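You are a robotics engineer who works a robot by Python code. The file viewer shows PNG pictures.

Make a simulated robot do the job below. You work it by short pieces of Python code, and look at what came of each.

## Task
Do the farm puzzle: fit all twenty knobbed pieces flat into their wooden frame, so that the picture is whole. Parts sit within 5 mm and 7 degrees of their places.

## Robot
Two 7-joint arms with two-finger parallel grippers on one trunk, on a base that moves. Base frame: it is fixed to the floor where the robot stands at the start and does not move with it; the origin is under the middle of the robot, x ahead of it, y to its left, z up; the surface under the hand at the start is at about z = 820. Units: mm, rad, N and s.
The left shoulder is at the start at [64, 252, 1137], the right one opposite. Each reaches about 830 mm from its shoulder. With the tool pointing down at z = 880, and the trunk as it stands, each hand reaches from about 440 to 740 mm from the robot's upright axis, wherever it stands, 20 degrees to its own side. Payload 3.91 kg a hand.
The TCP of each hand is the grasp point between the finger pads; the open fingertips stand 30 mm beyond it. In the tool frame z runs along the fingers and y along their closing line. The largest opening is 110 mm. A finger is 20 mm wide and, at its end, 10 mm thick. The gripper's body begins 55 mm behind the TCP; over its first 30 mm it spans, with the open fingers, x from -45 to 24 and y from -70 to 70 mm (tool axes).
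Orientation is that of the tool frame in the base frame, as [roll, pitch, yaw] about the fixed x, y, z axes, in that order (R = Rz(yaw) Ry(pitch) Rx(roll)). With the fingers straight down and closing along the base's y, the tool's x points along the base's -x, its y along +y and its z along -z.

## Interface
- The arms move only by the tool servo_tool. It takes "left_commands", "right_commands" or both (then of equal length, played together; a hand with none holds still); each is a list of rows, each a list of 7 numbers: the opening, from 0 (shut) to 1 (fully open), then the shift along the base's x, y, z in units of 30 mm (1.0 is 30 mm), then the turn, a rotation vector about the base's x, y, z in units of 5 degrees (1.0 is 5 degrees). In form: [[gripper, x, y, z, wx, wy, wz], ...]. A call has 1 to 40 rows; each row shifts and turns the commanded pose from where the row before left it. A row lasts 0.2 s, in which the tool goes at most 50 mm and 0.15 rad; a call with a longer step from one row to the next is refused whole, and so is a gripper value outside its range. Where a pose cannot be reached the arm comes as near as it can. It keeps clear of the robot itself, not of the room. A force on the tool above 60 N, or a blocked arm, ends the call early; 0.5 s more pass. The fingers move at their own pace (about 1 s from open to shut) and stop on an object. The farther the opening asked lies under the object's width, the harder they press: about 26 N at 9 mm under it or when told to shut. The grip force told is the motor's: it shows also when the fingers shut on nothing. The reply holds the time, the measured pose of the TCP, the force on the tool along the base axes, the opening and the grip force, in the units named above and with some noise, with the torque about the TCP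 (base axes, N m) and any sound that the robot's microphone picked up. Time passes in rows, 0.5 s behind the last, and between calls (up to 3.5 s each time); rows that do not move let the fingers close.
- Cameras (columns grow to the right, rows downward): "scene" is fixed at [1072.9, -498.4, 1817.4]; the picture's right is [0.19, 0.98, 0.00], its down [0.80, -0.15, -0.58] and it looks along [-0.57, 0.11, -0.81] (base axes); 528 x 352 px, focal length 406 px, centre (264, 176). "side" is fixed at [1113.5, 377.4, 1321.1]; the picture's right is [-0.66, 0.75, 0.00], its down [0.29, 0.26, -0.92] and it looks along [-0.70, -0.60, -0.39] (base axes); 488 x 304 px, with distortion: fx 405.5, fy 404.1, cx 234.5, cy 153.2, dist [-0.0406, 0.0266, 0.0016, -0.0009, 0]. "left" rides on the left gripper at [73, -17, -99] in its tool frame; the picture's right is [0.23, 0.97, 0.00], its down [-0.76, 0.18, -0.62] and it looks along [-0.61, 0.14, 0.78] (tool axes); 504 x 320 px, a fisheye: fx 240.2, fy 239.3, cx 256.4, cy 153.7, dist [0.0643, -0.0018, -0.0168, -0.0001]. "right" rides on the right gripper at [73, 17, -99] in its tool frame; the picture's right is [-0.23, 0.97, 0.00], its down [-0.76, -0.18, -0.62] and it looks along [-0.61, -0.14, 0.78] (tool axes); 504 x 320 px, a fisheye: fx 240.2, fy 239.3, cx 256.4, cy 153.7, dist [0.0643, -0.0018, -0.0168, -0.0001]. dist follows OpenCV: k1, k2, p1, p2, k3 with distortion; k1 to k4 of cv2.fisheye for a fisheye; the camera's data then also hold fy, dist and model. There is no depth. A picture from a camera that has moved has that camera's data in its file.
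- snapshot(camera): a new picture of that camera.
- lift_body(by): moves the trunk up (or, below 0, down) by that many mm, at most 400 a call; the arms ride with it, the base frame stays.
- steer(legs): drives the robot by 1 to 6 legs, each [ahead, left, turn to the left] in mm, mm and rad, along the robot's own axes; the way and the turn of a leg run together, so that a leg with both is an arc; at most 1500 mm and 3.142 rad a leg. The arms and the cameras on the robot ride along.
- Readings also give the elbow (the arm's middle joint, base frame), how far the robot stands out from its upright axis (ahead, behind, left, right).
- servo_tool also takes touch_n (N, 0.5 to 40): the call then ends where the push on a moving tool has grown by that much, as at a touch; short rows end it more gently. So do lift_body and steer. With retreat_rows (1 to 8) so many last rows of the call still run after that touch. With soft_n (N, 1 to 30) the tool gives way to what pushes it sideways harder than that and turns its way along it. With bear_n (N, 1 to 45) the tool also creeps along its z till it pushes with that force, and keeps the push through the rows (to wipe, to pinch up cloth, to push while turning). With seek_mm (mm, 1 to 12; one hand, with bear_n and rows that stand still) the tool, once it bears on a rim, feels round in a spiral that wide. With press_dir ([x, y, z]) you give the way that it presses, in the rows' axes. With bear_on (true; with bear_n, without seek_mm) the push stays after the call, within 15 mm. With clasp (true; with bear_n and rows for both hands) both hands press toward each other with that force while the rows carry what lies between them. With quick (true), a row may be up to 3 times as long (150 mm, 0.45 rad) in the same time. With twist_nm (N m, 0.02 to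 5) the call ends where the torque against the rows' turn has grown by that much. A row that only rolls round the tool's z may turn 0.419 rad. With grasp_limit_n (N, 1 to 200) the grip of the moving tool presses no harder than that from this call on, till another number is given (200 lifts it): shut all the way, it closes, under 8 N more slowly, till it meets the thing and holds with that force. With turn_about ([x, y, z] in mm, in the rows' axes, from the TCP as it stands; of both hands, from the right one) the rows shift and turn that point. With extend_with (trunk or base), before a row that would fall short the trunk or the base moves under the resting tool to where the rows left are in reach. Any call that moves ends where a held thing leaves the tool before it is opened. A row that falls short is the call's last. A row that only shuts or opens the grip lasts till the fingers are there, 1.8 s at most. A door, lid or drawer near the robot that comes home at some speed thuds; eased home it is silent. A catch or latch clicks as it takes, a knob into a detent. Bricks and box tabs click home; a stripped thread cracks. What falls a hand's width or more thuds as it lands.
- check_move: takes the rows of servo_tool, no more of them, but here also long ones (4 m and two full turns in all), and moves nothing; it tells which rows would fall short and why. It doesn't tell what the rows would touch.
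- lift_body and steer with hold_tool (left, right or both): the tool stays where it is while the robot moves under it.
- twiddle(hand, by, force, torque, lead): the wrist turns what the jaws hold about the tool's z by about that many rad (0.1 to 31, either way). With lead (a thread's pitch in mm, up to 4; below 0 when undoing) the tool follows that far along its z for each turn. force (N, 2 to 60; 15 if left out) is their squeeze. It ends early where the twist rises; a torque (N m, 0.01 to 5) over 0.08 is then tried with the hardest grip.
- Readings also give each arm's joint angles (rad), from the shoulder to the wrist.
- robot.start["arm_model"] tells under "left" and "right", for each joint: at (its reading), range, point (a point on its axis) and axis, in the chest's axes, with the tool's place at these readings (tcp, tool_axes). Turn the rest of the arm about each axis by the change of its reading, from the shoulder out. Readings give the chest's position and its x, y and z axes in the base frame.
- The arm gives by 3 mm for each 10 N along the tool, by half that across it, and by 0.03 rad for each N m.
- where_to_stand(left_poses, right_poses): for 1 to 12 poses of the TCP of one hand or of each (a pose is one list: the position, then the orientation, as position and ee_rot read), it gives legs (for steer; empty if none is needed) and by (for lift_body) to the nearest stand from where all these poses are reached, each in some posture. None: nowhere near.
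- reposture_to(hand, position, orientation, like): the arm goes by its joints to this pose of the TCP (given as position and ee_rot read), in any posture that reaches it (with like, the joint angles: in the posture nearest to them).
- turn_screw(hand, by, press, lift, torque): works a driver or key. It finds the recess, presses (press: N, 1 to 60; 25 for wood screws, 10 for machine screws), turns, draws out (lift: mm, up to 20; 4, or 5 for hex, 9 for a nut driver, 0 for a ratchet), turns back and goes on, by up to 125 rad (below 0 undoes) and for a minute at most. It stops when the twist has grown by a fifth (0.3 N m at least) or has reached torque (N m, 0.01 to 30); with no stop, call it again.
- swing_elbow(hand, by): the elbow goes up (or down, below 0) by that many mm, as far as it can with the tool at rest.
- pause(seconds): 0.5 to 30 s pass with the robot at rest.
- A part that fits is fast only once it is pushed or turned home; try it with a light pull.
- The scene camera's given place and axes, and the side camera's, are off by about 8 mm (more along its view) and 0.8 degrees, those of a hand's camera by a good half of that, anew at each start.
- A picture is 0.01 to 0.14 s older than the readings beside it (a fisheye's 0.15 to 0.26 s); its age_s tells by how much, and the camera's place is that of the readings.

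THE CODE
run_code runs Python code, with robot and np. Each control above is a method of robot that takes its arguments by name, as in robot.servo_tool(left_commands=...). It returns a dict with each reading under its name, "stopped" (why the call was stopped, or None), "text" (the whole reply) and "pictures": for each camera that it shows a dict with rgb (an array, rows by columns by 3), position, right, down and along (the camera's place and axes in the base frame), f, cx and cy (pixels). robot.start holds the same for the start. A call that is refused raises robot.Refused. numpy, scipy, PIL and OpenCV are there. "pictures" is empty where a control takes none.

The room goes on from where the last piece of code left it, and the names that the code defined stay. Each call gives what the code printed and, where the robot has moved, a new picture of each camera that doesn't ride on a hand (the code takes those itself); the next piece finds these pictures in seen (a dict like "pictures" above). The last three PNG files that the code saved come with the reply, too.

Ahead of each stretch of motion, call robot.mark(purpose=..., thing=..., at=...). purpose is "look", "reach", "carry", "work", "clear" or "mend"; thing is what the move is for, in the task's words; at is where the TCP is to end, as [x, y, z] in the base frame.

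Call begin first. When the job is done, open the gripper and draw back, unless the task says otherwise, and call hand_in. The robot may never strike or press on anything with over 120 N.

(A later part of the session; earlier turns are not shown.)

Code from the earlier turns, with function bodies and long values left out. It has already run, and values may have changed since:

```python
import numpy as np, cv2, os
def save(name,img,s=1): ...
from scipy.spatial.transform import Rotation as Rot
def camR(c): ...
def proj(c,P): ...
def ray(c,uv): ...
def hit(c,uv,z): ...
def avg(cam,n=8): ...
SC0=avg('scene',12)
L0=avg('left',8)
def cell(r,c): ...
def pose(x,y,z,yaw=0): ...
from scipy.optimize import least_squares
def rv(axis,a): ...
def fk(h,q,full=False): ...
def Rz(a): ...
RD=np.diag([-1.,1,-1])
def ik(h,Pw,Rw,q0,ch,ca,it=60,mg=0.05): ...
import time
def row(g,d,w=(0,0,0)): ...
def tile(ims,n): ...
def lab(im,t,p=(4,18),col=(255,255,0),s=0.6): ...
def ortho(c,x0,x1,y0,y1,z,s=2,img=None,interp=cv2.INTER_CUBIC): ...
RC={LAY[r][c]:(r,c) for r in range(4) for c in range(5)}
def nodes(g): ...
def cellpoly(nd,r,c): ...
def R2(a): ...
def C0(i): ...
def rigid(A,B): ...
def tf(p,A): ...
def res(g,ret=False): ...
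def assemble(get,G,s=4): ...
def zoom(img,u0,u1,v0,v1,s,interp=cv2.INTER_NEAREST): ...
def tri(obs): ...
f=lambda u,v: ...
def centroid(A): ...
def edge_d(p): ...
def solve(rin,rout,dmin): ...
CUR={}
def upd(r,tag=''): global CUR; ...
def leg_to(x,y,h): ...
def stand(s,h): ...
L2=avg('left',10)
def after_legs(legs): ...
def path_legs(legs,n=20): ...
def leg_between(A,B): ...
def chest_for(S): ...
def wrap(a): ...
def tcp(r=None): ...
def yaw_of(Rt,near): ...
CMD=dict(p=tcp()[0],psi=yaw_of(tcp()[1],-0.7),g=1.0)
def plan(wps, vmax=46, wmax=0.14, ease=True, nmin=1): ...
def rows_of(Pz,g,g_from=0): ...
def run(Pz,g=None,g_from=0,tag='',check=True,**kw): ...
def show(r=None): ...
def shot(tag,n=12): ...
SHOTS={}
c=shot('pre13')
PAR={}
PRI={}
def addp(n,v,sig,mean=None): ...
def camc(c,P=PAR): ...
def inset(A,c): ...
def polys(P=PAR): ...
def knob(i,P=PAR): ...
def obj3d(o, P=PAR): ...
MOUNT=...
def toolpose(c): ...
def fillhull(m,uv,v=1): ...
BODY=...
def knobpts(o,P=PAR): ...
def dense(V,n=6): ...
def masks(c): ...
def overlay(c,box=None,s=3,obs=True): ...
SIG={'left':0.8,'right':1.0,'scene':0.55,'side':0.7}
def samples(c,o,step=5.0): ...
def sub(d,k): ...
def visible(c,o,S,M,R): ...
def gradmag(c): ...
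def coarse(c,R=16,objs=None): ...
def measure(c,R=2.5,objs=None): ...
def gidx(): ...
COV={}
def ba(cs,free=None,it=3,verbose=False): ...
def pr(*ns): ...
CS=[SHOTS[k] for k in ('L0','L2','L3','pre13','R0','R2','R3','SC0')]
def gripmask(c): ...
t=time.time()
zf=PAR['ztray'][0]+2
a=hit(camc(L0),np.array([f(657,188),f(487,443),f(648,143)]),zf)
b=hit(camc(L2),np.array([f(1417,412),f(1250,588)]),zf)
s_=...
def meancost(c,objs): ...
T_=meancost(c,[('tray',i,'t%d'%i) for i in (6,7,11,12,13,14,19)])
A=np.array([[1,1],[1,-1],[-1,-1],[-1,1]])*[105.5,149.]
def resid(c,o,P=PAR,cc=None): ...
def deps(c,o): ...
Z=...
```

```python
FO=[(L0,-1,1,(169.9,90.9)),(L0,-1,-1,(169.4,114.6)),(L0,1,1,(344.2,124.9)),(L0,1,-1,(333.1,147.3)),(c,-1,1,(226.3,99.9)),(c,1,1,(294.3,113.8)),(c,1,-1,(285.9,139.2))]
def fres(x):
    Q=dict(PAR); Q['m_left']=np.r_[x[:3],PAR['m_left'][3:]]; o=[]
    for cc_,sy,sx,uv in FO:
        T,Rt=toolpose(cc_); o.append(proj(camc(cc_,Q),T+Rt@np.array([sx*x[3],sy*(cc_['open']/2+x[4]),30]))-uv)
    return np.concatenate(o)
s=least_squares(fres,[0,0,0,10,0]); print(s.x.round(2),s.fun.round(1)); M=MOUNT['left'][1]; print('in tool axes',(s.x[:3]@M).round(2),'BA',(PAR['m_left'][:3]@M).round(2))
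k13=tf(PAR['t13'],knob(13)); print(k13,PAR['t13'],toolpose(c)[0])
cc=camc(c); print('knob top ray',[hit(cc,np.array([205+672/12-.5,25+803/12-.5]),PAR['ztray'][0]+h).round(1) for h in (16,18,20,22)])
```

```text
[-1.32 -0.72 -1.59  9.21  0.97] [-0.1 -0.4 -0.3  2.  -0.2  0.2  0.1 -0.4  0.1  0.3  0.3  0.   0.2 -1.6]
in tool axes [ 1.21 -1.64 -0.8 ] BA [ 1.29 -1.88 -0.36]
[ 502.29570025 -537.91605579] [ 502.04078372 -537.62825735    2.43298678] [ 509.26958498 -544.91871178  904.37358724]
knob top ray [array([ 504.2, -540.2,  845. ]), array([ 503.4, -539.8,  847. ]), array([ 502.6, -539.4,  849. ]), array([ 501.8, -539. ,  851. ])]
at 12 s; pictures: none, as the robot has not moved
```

```python
KT={13:(205+672/12-.5,25+803/12-.5),14:(335+515/7-.5,15+455/7-.5),19:(335+398/7-.5,15+1043/7-.5),12:(1043/7-.5,972/7-.5),7:(556/7-.5,92/7-.5),6:(90/7-.5,488/7-.5),11:(455/7-.5,1068/7-.5),10:(165/7-.5,1186/7-.5)}
for nm,fn in (('centroid',lambda A:centroid(A)),('mean8',lambda A:A.mean(0)),('mean4',lambda A:A[::2].mean(0)),('mids',lambda A:A[1::2].mean(0))):
    def e(h): return np.array([hit(cc,np.array(uv),PAR['ztray'][0]+h[0])[:2]-tf(PAR['t%d'%i],fn(polys()[i])) for i,uv in KT.items()]).ravel()
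    s=least_squares(e,[20]); print(nm,s.x.round(2),s.fun.reshape(-1,2).round(1).tolist())
```

```text
centroid [17.46] [[1.3, -2.0], [0.1, 1.3], [-0.6, 0.8], [0.4, -1.0], [0.4, -1.9], [1.1, -0.2], [-1.8, -2.5], [-1.7, 3.1]]
mean8 [17.62] [[0.6, -0.3], [0.1, 0.6], [0.1, 0.2], [-0.2, -1.0], [0.2, -1.3], [0.6, -0.4], [-0.2, -0.9], [-0.2, 1.8]]
mean4 [17.72] [[0.3, 0.5], [-0.7, -0.3], [0.1, -0.5], [-0.1, -0.7], [0.4, -2.0], [0.4, -0.9], [1.2, -0.4], [1.5, 1.4]]
mids [17.53] [[0.8, -1.1], [0.8, 1.4], [-0.0, 0.9], [-0.4, -1.2], [-0.0, -0.7], [0.8, 0.1], [-1.7, -1.4], [-1.9, 2.3]]
at 12 s; pictures: none, as the robot has not moved
```

```python
MOUNT['left']=(np.array([73.0,-17.05,-99.1]),MOUNT['left'][1])
def knob(i,P=PAR): return polys(P)[i].mean(0)
def knobpts(o,P=PAR):
    V,dn=obj3d(o,P); up=-dn/np.linalg.norm(dn); cen=V.mean(0); a=np.linspace(0,2*np.pi,12,endpoint=False); ring=np.c_[np.cos(a),np.sin(a),0*a]
    return np.vstack([cen+ring*6.5,cen+ring*6.5+up*18.5])
_ts=[]
def gripmask(c):
    h,w=c['rgb'].shape[:2]; m=np.zeros((h,w),np.uint8)
    if c['name'] not in BODY: return m
    cv2.fillPoly(m,[BODY[c['name']].astype(np.int32)],1); m[c['rgb'].max(2)<6]=1
    T,Rt=toolpose(c); o=c['open']/2; left=c['name']=='left'; gr=0 if left else 4
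    d=dict(c); d['tag']='-'; Q={'m_left':np.r_[np.array([0.9,-1.0,-1.0])@MOUNT['left'][1].T,0.0012,-0.0019,0.0085],'m_right':np.zeros(6)}; cc=camc(d,Q)
    for sg in (1,-1):
        for (x,y1,z0,z1) in ((10,11,0,30.3),(10.3,15.5,-20,9),(10.5,16.5,-40,-20),(12.5,21,-58,-44)):
            B=np.array([[a,sg*b,z] for a in(-x-gr,x+gr) for b in (o-gr,o+y1+gr) for z in (z0,z1)]); fillhull(m,proj(cc,B@Rt.T+T))
    return m
def true_pose(c):
    T,Rt=toolpose(c); return T,yaw_of(Rt,CMD['psi'])
def cmd_for(c,p,psi=None):
    T,ps=true_pose(c); return np.r_[CMD['p']+np.array(p)-T, CMD['psi'] if psi is None else CMD['psi']+psi-ps]
def grasp(i,c,zg):
    k=tf(PAR['t%d'%i],knob(i)); tgt=cmd_for(c,np.r_[k,zg])
    via=tgt.copy(); via[2]+=17
    Pz=plan([via,tgt],vmax=20); rows=rows_of(Pz,28/110)+[row(28/110,(0,0,0)),row(0,(0,0,0))]
    robot.mark(purpose='reach',thing=NAMES[i]+' piece, by its knob',at=[float(k[0]),float(k[1]),float(zg)])
    r=upd(robot.servo_tool(left_commands=rows),'grasp%d'%i); CMD.update(p=tgt[:3].copy(),psi=float(tgt[3]),g=0.0)
    if r['stopped']: print('STOPPED',r['text'])
    show(); return r
NAMES={13:'sun',5:'sky and cloud',10:'barn roof top',11:'silo dome',6:'tree top',18:'mountain',3:'barn roof left',15:'barn window',9:'silo',16:'tree middle',14:'fence',4:'fence and barn',12:'barn door',8:'silo foot',7:'tree foot',17:'duck',1:'pond',19:'path',0:'tractor front',2:'tractor wheel'}
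ZG=862.5
grasp(13,c,ZG)
ON={i:('tray',i,'t%d'%i) for i in range(20)}
def take(tag,objs,n=12):
    c=shot(tag,n); c['name']='left'; c['objs']=list(objs); c['ob']={}; return c
cg=take('g13',ON.values()); print(true_pose(cg)); save('a.png',overlay(cg))
```

```text
tcp [ 501.5 -541.   864.4] psi -0.7156 tilt [ 0.0004 -0.0011] | cmd [ 501.53 -540.3   863.03] -0.7160 F [0.4, -0.8, 0.1] open 11.7 25.4 q [ 1.89  0.8  -1.61  1.72 -1.7   1.44 -2.22]
(array([ 502.24187414, -539.94256526,  864.82089995]), np.float64(-0.7159905912810494))
at 14 s; pictures: scene, side, a.png
```

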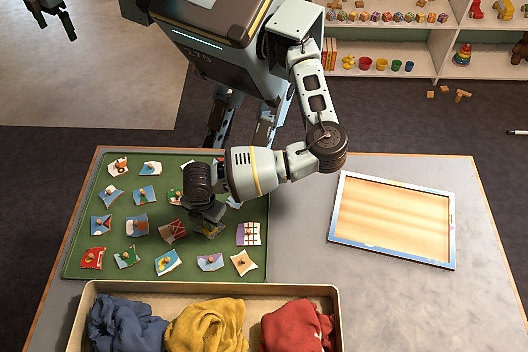

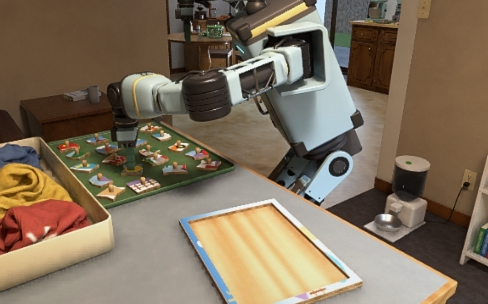

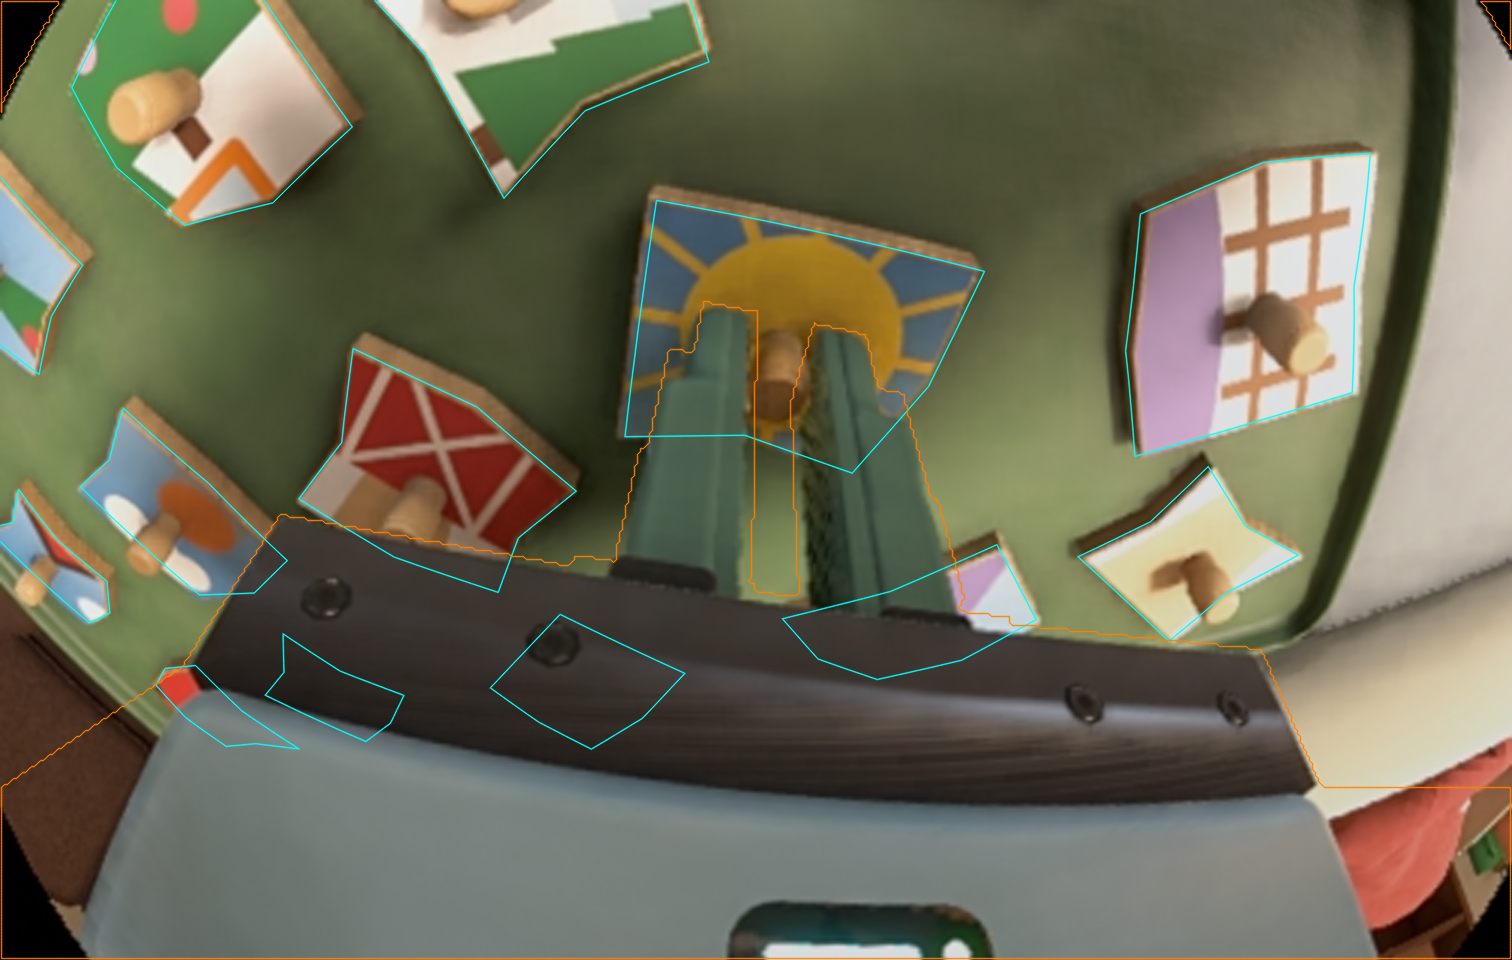

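```python
for k in ('R0','R2','R3'): print(SHOTS[k]['position'],toolpose(SHOTS[k])[0].round(2),toolpose(SHOTS[k])[1][:2,2].round(4))
print(cg['tcp'][0],toolpose(cg)[0].round(2),toolpose(cg)[1][:2,2].round(4),cg['tcp'][1][:2,2].round(4))
tmp=[]
for k in range(3):
    upd(robot.pause(seconds=0.5),'pause'); c_=take('tmp%d'%k,ON.values(),6); tmp.append(c_)
    g1=cv2.cvtColor(cg['rgb'],cv2.COLOR_RGB2GRAY)[:150]; g2=cv2.cvtColor(c_['rgb'],cv2.COLOR_RGB2GRAY)[:150]
    print(c_['tcp'][0],toolpose(c_)[0].round(2),toolpose(c_)[1][:2,2].round(4),c_['tcp'][1][:2,2].round(4),round(true_pose(c_)[1],4),round(c_['psi'],4),np.round(cv2.phaseCorrelate(g1,g2)[0],2),CUR['left_ft_force'],CUR['left_joint angles'],CUR['chest position'])
```

```text
[ 250.9 -362.1 1241.4] [ 323.62 -378.41 1142.2 ] [-0.  0.]
[ 173.3 -611.6 1243.1] [ 239.59 -645.53 1143.86] [-0.0009 -0.0005]
[ -99.6 -824.  1242.2] [ -55.58 -883.93 1142.87] [-0.0012  0.0013]
[ 501.5 -541.   864.4] [ 502.24 -539.94  864.82] [-0.0012 -0.0029] [ 0.0004 -0.0011]
[ 501.5 -541.   864.4] [ 502.23 -539.84  864.91] [-0.0014 -0.003 ] [-0.0009 -0.0026] -0.716 -0.7156 [-0.02  0.1 ] [-0.6, 0.5, 0.4] [1.89, 0.806, -1.611, 1.723, -1.696, 1.438, -2.215] [-17.5, -414.9, 1144.9]
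[ 501.5 -541.   864.4] [ 502.33 -539.83  864.91] [-0.0014 -0.003 ] [-0.0009 -0.0026] -0.7158 -0.7156 [-0.06  0.05] [-0.4, -0.7, 1.1] [1.89, 0.806, -1.611, 1.723, -1.696, 1.438, -2.215] [-17.5, -414.9, 1144.9]
[ 501.5 -541.   864.4] [ 502.33 -539.84  864.91] [-0.0014 -0.003 ] [-0.0009 -0.0026] -0.7158 -0.7156 [-0.05  0.04] [-0.8, -0.2, 0.3] [1.89, 0.806, -1.611, 1.723, -1.696, 1.438, -2.215] [-17.5, -414.9, 1144.9]
at 15 s; pictures: scene, side
```

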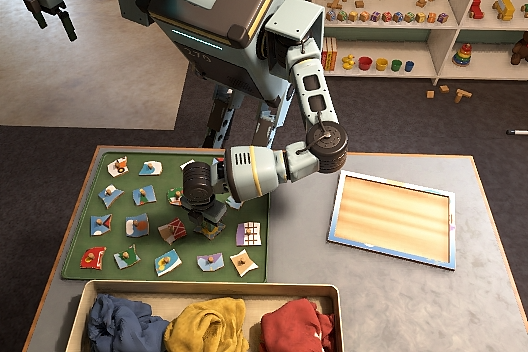

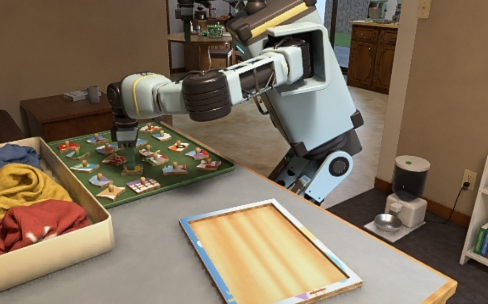

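```python
for k in range(3): SHOTS.pop('tmp%d'%k)
addp('g13',PAR['t13'],[2,2,.05]); cg['objs']=[o if o[1]!=13 else ('tray',13,'g13') for o in cg['objs']]
CS=CS+[cg]
for c_ in CS:
    if c_['name']!='scene': addp('e_'+c_['tag'],np.zeros(6),[.8,.8,.8,.0015,.0015,.0015])
measure(cg,4); ba([cg],['e_g13','g13'],it=4,verbose=True); pr('e_g13')
for R in (2,2):
    for c_ in CS: measure(c_,R)
    ba(CS,None,it=3,verbose=True)
pr('m_left','ztray','ins','th','fdim','fz','F0','t13','g13',*['e_'+c_['tag'] for c_ in CS if c_['name']!='scene']); print(PAR['G'][:2],COV['G'][:2])
save('a.png',overlay(cg))
```

```text
g13 278 mad 0.14 mean 0.09 | 
e_g13 [ 5.6310e-01 -7.7640e-01 -2.2046e+00 -3.0000e-04 -9.0000e-04 -1.4000e-03] +- [0.0836 0.0629 0.0538 0.0003 0.0005 0.0002]
L0 149 mad 0.11 mean -0.03 | L2 268 mad 0.12 mean -0.05 | L3 201 mad 0.09 mean -0.06 | pre13 288 mad 0.08 mean 0.01 | R0 210 mad 0.14 mean 0.01 | R2 218 mad 0.11 mean 0.01 | R3 66 mad 0.13 mean -0.03 | SC0 158 mad 0.11 mean 0.02 | g13 279 mad 0.09 mean 0.04 | 
L0 149 mad 0.10 mean -0.02 | L2 265 mad 0.11 mean -0.05 | L3 203 mad 0.08 mean -0.05 | pre13 287 mad 0.08 mean 0.01 | R0 209 mad 0.14 mean 0.01 | R2 218 mad 0.12 mean 0.01 | R3 66 mad 0.15 mean -0.04 | SC0 156 mad 0.11 mean 0.01 | g13 276 mad 0.08 mean 0.04 | 
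m_left [-0.8189  2.4405  2.3746  0.0031 -0.0042  0.0097] +- [9.996e-01 1.750e+00 2.042e+00 9.000e-04 1.200e-03 1.400e-03]
ztray [828.435] +- [2.515]
ins [0.068] +- [0.19]
th [8.441] +- [0.191]
fdim [301.712 212.817  16.249  16.281] +- [0.874 0.62  0.195 0.189]
fz [831.305   8.825  14.011] +- [2.59  0.557 0.982]
F0 [ 5.68451e+02 -2.64630e+01 -4.50000e-01] +- [1.404 1.348 0.002]
t13 [ 505.445 -539.603    2.432] +- [1.277 1.094 0.003]
g13 [ 504.345 -540.928    2.431] +- [1.275 1.093 0.002]
e_L0 [-6.362e-01 -2.276e-01  1.138e-01  1.000e-04 -1.000e-04 -1.600e-03] +- [0.6147 0.6281 0.5594 0.0009 0.0011 0.0008]
e_L2 [ 5.616e-01 -6.899e-01  1.199e+00 -8.000e-04  2.000e-04 -5.000e-04] +- [0.465  0.4651 0.437  0.0008 0.0009 0.0007]
e_L3 [2.923e-01 7.695e-01 7.339e-01 9.000e-04 4.000e-04 4.000e-04] +- [0.5702 0.5925 0.5013 0.0009 0.001  0.0008]
e_pre13 [-5.700e-02  2.415e-01  5.480e-02  1.000e-04  5.000e-04  1.500e-03] +- [0.453  0.4477 0.408  0.0008 0.0009 0.0007]
e_R0 [-1.105e-01 -1.796e-01  4.858e-01  1.000e-04 -3.000e-04 -8.000e-04] +- [0.6418 0.6395 0.6241 0.0012 0.0012 0.001 ]
e_R2 [ 3.633e-01 -9.230e-02 -9.185e-01 -2.000e-04  1.000e-04  4.000e-04] +- [0.5864 0.5971 0.5741 0.0011 0.0012 0.001 ]
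e_R3 [ 2.443e-01  2.728e-01  3.708e-01  3.000e-04 -0.000e+00  3.000e-04] +- [0.6868 0.6964 0.709  0.0013 0.0012 0.0012]
e_g13 [ 3.0340e-01 -4.8530e-01 -2.1151e+00 -2.0000e-04 -1.2000e-03 -2.0000e-04] +- [0.4487 0.4434 0.4287 0.0008 0.0009 0.0007]
[298.98955652 211.03757699] [1.85935985 1.49114629]
at 15 s; pictures: a.png
```

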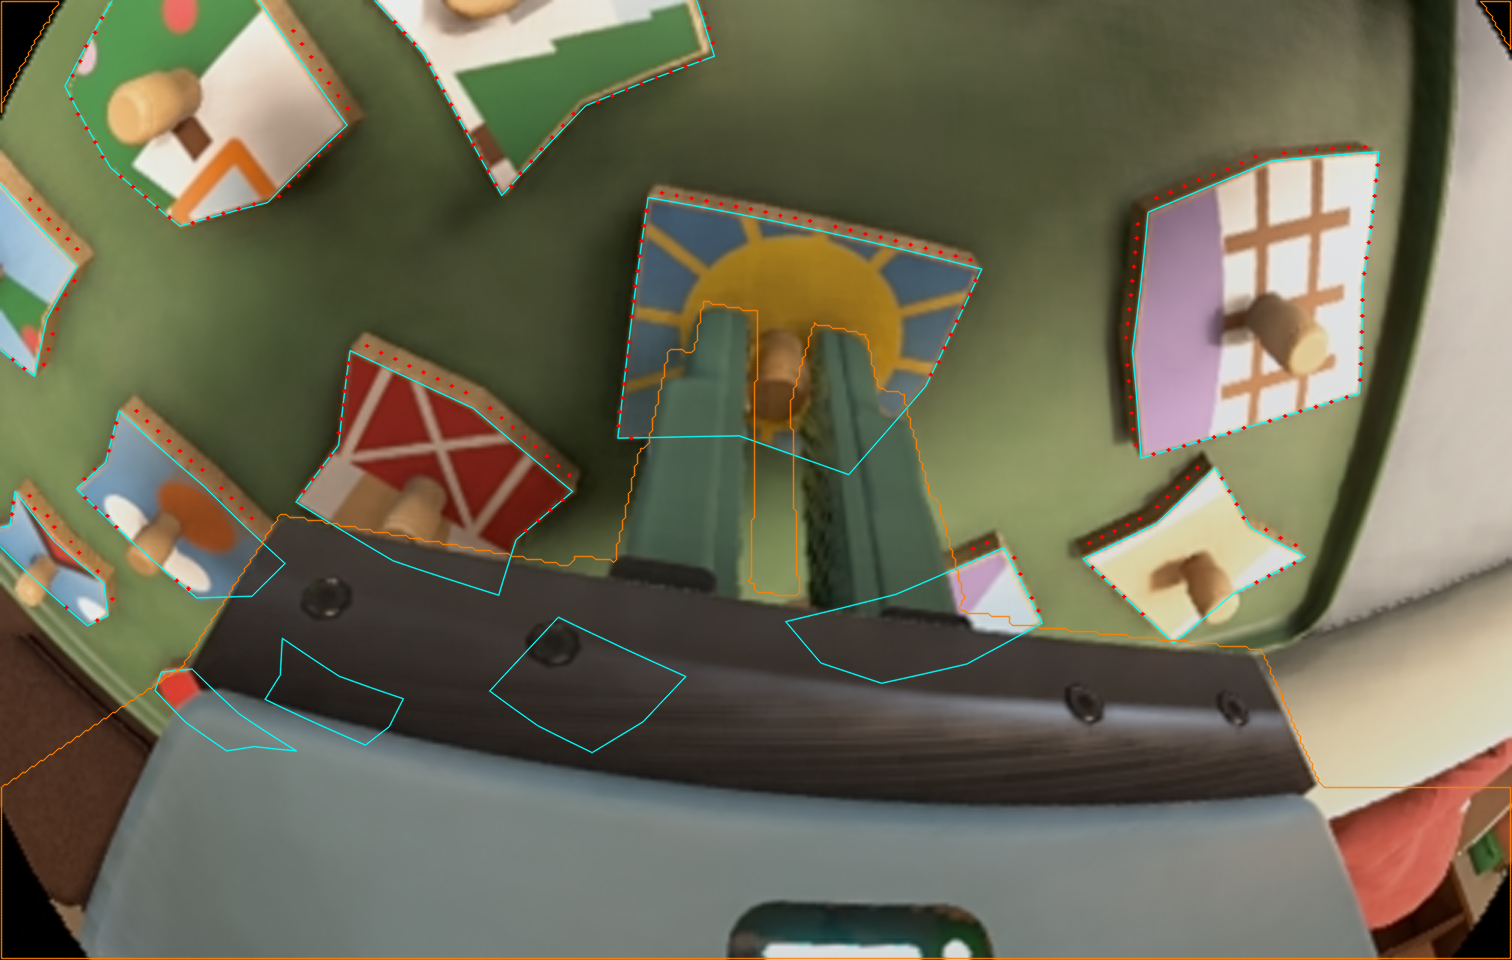

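```python
U_,_,V_=np.linalg.svd(MOUNT['left'][1]); MOUNT['left']=(MOUNT['left'][0],U_@V_)
def setcam(c,p,psi):
    Rt=Rz(psi)@RD; t,M=MOUNT['left']; c['rep']={k:c[k] for k in('position','right','down','along')} if 'rep' not in c else c['rep']
    c['position']=np.array(p)+Rt@t; c['right'],c['down'],c['along']=M@Rt.T; c['cmd']=np.r_[p,psi]
    addp('e_'+c['tag'],np.zeros(6),[.7,.7,.5,.0015,.0015,.002])
def take(tag,objs,n=12):
    c=shot(tag,n); c['name']='left'; c['objs']=list(objs); c['ob']={}; setcam(c,CMD['p'].copy(),CMD['psi']); return c
def reseat(c,p,psi):
    old=camc(c); setcam(c,p,psi); new=camc(c); PAR['e_'+c['tag']]=np.r_[old['position']-new['position'],Rot.from_matrix(camR(old).T@camR(new)).as_rotvec()]
reseat(SHOTS['pre13'],[508.44,-545.39,905.0],-0.716); reseat(cg,CMD['p'].copy(),CMD['psi'])
PRI['m_left']=(np.r_[np.array([0.9,-1.0,-1.0])@MOUNT['left'][1].T,0,0,0],np.array([1,1,1,.008,.008,.008]))
for k in('L0','L2','L3','R0','R2','R3'): PRI['e_'+k][1][:3]=1.1
ba(CS,None,it=3,verbose=True); pr('m_left','ztray','fz','F0','fdim','e_pre13','e_g13','g13')
def incam(c,o):
    cc=camc(c); V,dn=obj3d(o); return (V-cc['position'])@camR(cc).T
def hand(c):
    # tool pose that goes with the fitted camera
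    e=PAR['e_'+c['tag']]; Rr=Rot.from_rotvec(e[3:]).as_matrix(); T=c['cmd'][:3]; return c['position']+e[:3]+Rr@(T-c['position']),c['cmd'][3]+e[5]
def intool(c,o):
    T,ps=hand(c); V,dn=obj3d(o); return (Rz(ps)@RD).T@(V.mean(0)-T),wrap(PAR[o[2]][2]-ps)
print('knob in tool',intool(cg,('tray',13,'g13')))
FP=lambda:PAR['F0']
def comp(a,b): return np.r_[tf(a,b[:2]),a[2]+b[2]]
def inv2(a): return np.r_[-R2(-a[2])@a[:2],-a[2]]
def zput(): return PAR['fz'][0]-PAR['fz'][1]+PAR['th'][0]
def nominal(i,gap=0.15):
    r,c_=RC[i]; W,Hh=PAR['fdim'][:2]; s=PAR['ins'][0]
    return np.r_[C0(i)+[(Hh-PAR['G'][1])/2+s*(2*r+1)-gap*(r+1),(W-PAR['G'][0])/2+s*(2*c_+1)-gap*(c_+1)],0]
def hand_for(i,pose,ztop,rel,psi_near):
    k,a=rel; ps=pose[2]-a; ps=psi_near+wrap(ps-psi_near); kw=np.r_[tf(pose,knob(i)),ztop]; return np.r_[kw-(Rz(ps)@RD)@k,ps]
def carry(i,cg,psi_near,hover=12,off=(-2,-2),zt=910,vias=()):
    rel=intool(cg,('tray',i,'g%d'%i)); p=nominal(i); p[:2]+=off; tgt=hand_for(i,comp(FP(),p),PAR['fz'][0]+PAR['th'][0]+hover,rel,psi_near)
    a=np.r_[CMD['p'],CMD['psi']]; d=tgt-a; L=np.linalg.norm(d[:2])
    def at(fr,z,fy): return np.r_[a[:2]+d[:2]*fr,z,a[3]+d[3]*fy]
    wps=[at(0,a[2]+12,0),at(12/L,a[2]+36,0.02)]+([at(.5,zt+5,.5)] if not vias else [np.r_[v[:2],zt+5,a[3]+d[3]*v[2]] for v in vias])+[at(1-25/L,zt-4,0.97),at(1-1/L,tgt[2]+8,1),tgt]
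    Pz=plan(wps); robot.mark(purpose='carry',thing=NAMES[i]+' piece to its place in the frame',at=[float(v) for v in tgt[:3]])
    print(len(Pz),'rows to',tgt.round(2)); run(Pz,tag='carry%d'%i); show()
carry(13,cg,2.7)
ON.pop(13); FO_=[('fin',0,'F0'),('fout',0,'F0')]
ch=take('h13',FO_,16); save('a.png',overlay(ch))
```

```text
L0 149 mad 0.09 mean -0.02 | L2 265 mad 0.11 mean -0.04 | L3 203 mad 0.08 mean -0.05 | pre13 287 mad 0.08 mean 0.01 | R0 209 mad 0.13 mean 0.02 | R2 218 mad 0.11 mean 0.02 | R3 66 mad 0.15 mean -0.04 | SC0 156 mad 0.11 mean 0.01 | g13 276 mad 0.08 mean 0.04 | 
m_left [-0.4185  1.4364  0.06    0.0028 -0.0055  0.0089] +- [0.7395 0.8307 0.8782 0.0009 0.0013 0.0015]
ztray [830.097] +- [1.046]
fz [832.7     8.829  13.899] +- [1.256 0.557 0.987]
F0 [ 5.65801e+02 -2.66730e+01 -4.49000e-01] +- [1.27  1.179 0.002]
fdim [301.285 212.623  16.22   16.266] +- [0.908 0.636 0.195 0.189]
e_pre13 [ 8.018e-01  4.235e-01 -2.511e-01 -1.100e-03  1.100e-03  7.000e-04] +- [0.4274 0.4223 0.3179 0.0008 0.0009 0.0008]
e_g13 [ 3.709e-01 -7.870e-01 -9.770e-02 -1.700e-03 -1.000e-03  6.000e-04] +- [0.4236 0.4177 0.3302 0.0008 0.0009 0.0008]
g13 [ 502.257 -540.302    2.432] +- [1.144 0.853 0.002]
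knob in tool (array([-1.5735518 ,  0.5536098 , 32.95699694]), np.float64(-3.136030434664164))
27 rows to [686.91  45.92 886.08   2.69]
tcp [688.2  47.  886.4] psi 2.6886 tilt [ 0.0052 -0.0008] | cmd [686.91  45.92 886.08] 2.6866 F [-0.4, 0.0, -0.2] open 11.7 26.4 q [ 1.77  1.64 -1.57  0.92 -1.39  1.37 -0.48]
at 21 s; pictures: scene, side, a.png
```

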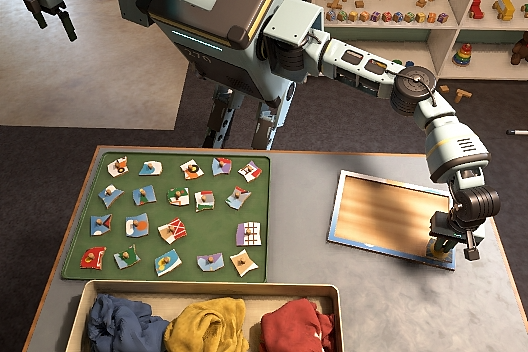

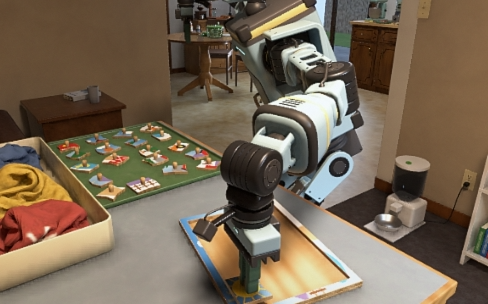

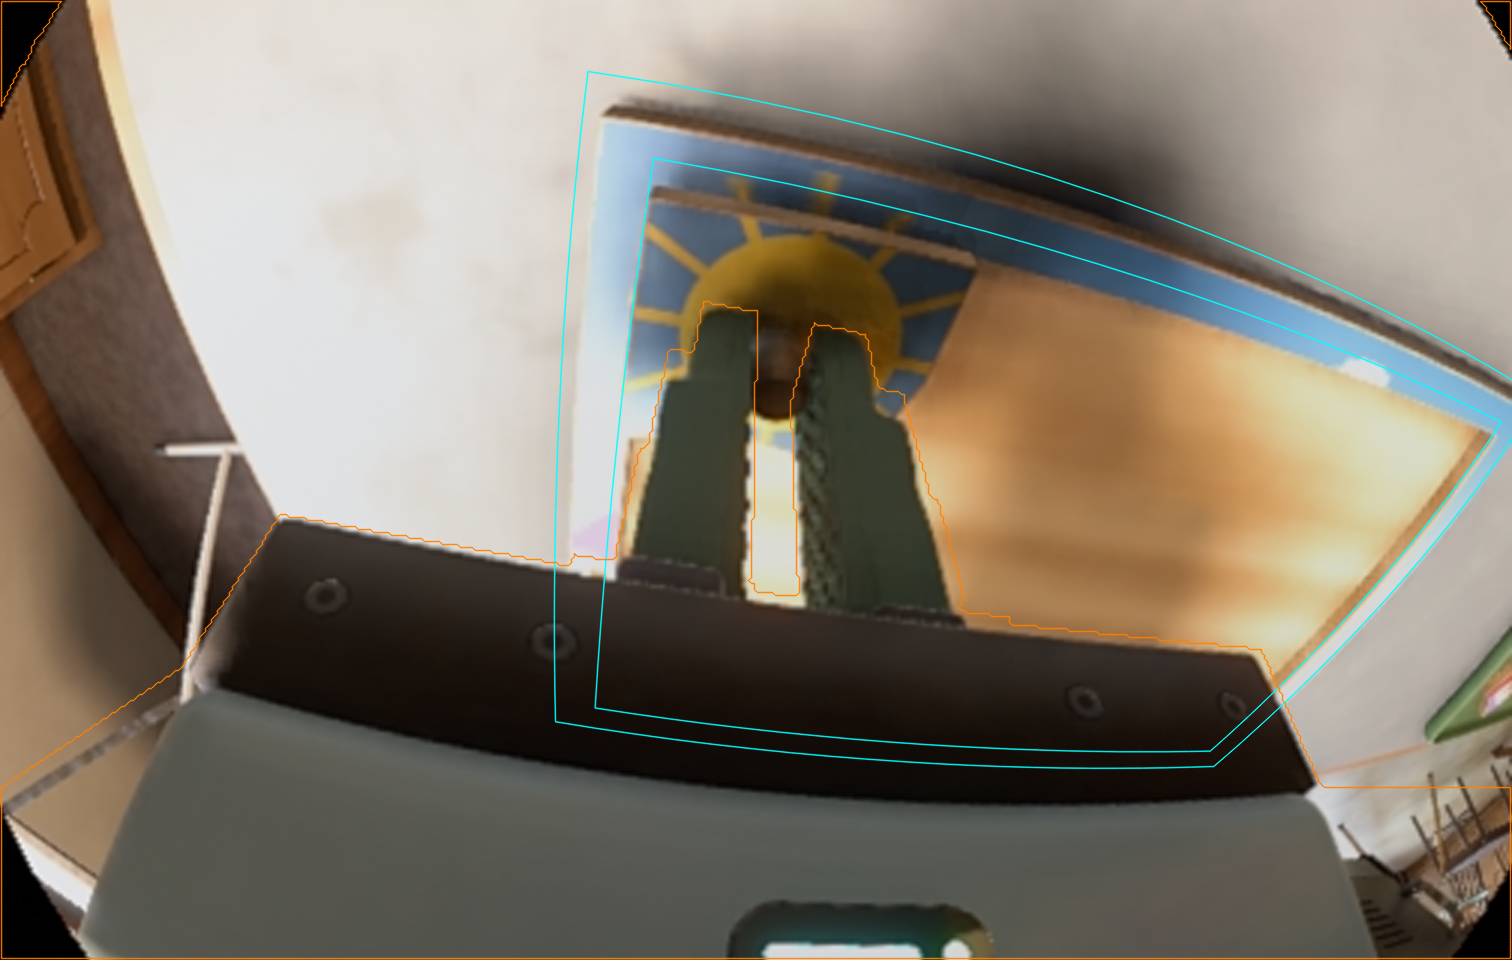

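```python
def heldinit(i,cg,c,name,sig=(.3,.3,.01,.15,.012,.012)):
    cc=camc(c); V=incam(cg,('tray',i,'g%d'%i))@camR(cc)+cc['position']; A=np.c_[polys()[i],np.zeros(8)]
    Rr=Rot.align_vectors(V-V.mean(0),A-A.mean(0))[0].as_matrix(); t=V.mean(0)-Rr@A.mean(0)
    th=np.arctan2(Rr[1,0]-Rr[0,1],Rr[0,0]+Rr[1,1]); w=Rot.from_matrix(Rr@Rz(-th)).as_rotvec(); addp(name,[t[0],t[1],th,t[2],w[0],w[1]],sig); return ('held',i,name)
print('reported',toolpose(dict(ch,**ch['rep']))[0],toolpose(dict(ch,**ch['rep']))[1][:2,2])
# seed by hand: outer far-left corner and inner far-right corner
PRI['e_h13']=(np.zeros(6),np.array([10,10,1,.003,.003,.01]))
def e_(x):
    Q=dict(PAR); Q['e_h13']=np.r_[x[0],x[1],0,0,0,x[2]]; cc=camc(ch,Q)
    return np.r_[proj(cc,obj3d(FO_[1])[0][0])-f(602,118),proj(cc,obj3d(FO_[0])[0][2])-f(1493,435)]
s=least_squares(e_,[0,0,0],x_scale=[1,1,.01]); print(s.x,s.fun); PAR['e_h13']=np.r_[s.x[:2],0,0,0,s.x[2]]
ch['objs']=FO_+[heldinit(13,cg,ch,'h13')]
for R in (3,2):
    measure(ch,R,FO_); ba([ch],['e_h13'],it=4,verbose=True); heldinit(13,cg,ch,'h13')
pr('e_h13'); save('a.png',overlay(ch))
```

```text
reported [690.2361964   46.66376289 885.99799667] [ 0.00515104 -0.00161645]
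[ 9.91482242e+00 -6.53618336e-01 -9.40712914e-03] [-0.32939223 -0.05542258  1.11573492  0.79618098]
h13 96 mad 0.25 mean 0.20 | 
h13 98 mad 0.26 mean 0.19 | 
e_h13 [ 9.5205e+00 -2.1499e+00  1.0856e+00  2.3000e-03  1.6000e-03 -9.8000e-03] +- [0.2277 0.5614 0.5775 0.0023 0.0016 0.0006]
at 21 s; pictures: a.png
```

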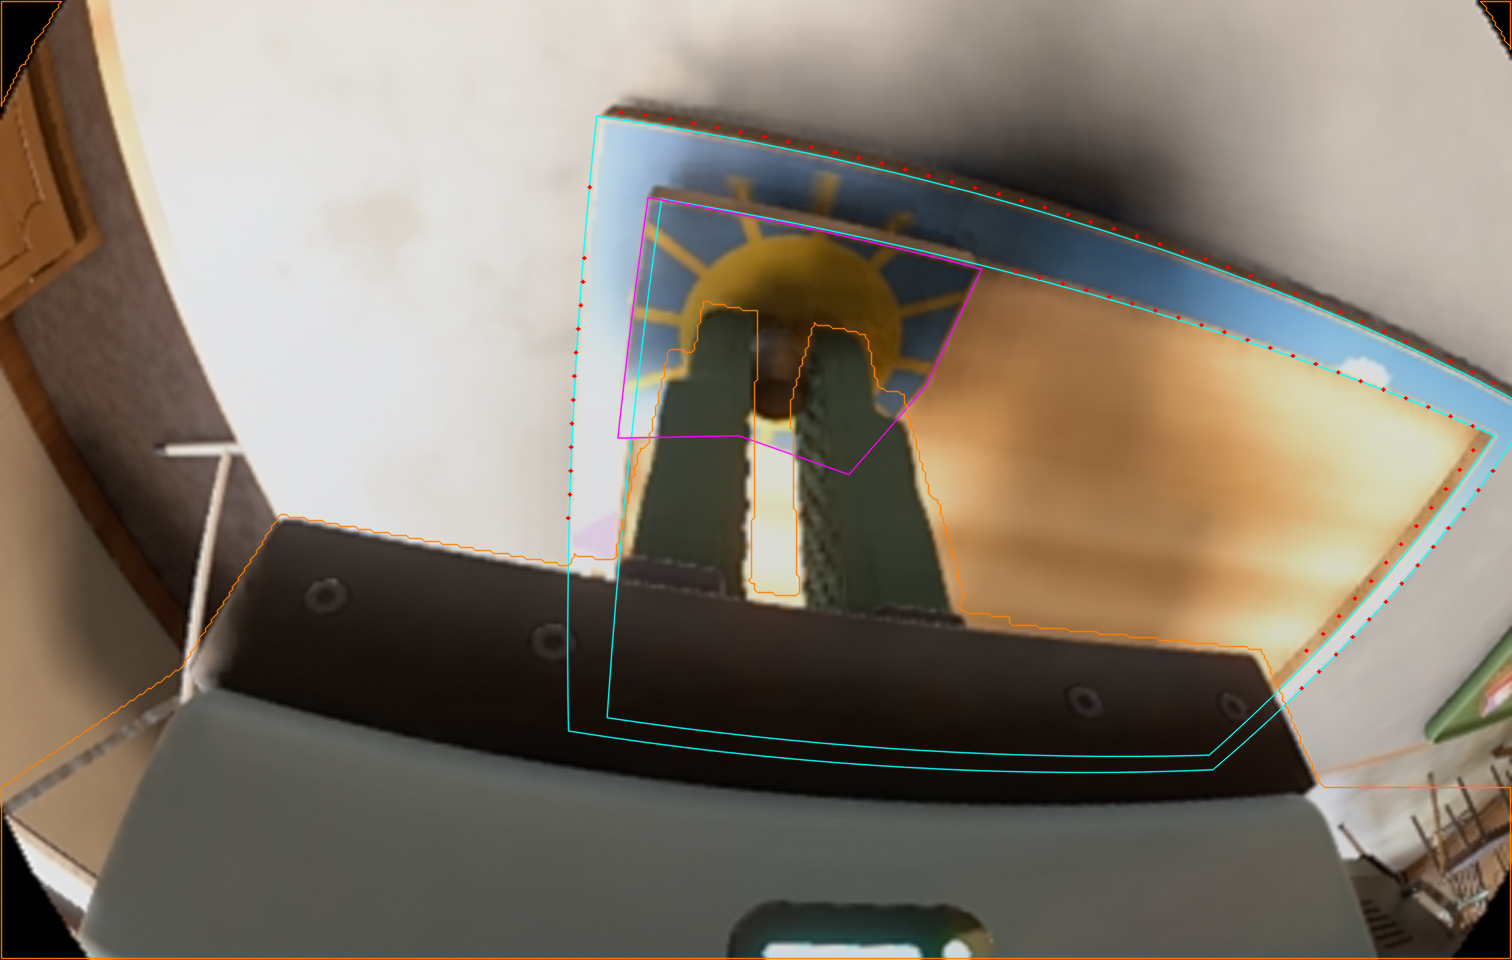

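```python
save('a.png',zoom(ch['rgb'],180,370,20,200,7,cv2.INTER_LANCZOS4))
save('b.png',zoom(ch['rgb'],380,504,70,240,7,cv2.INTER_LANCZOS4))
print([round(float(p.mean())) for p in ch['raw']])
```

```text
[117, 104, 114, 113, 103, 107, 116, 102, 114, 121, 120, 129, 115, 114, 118, 112]
at 21 s; pictures: a.png, b.png
```

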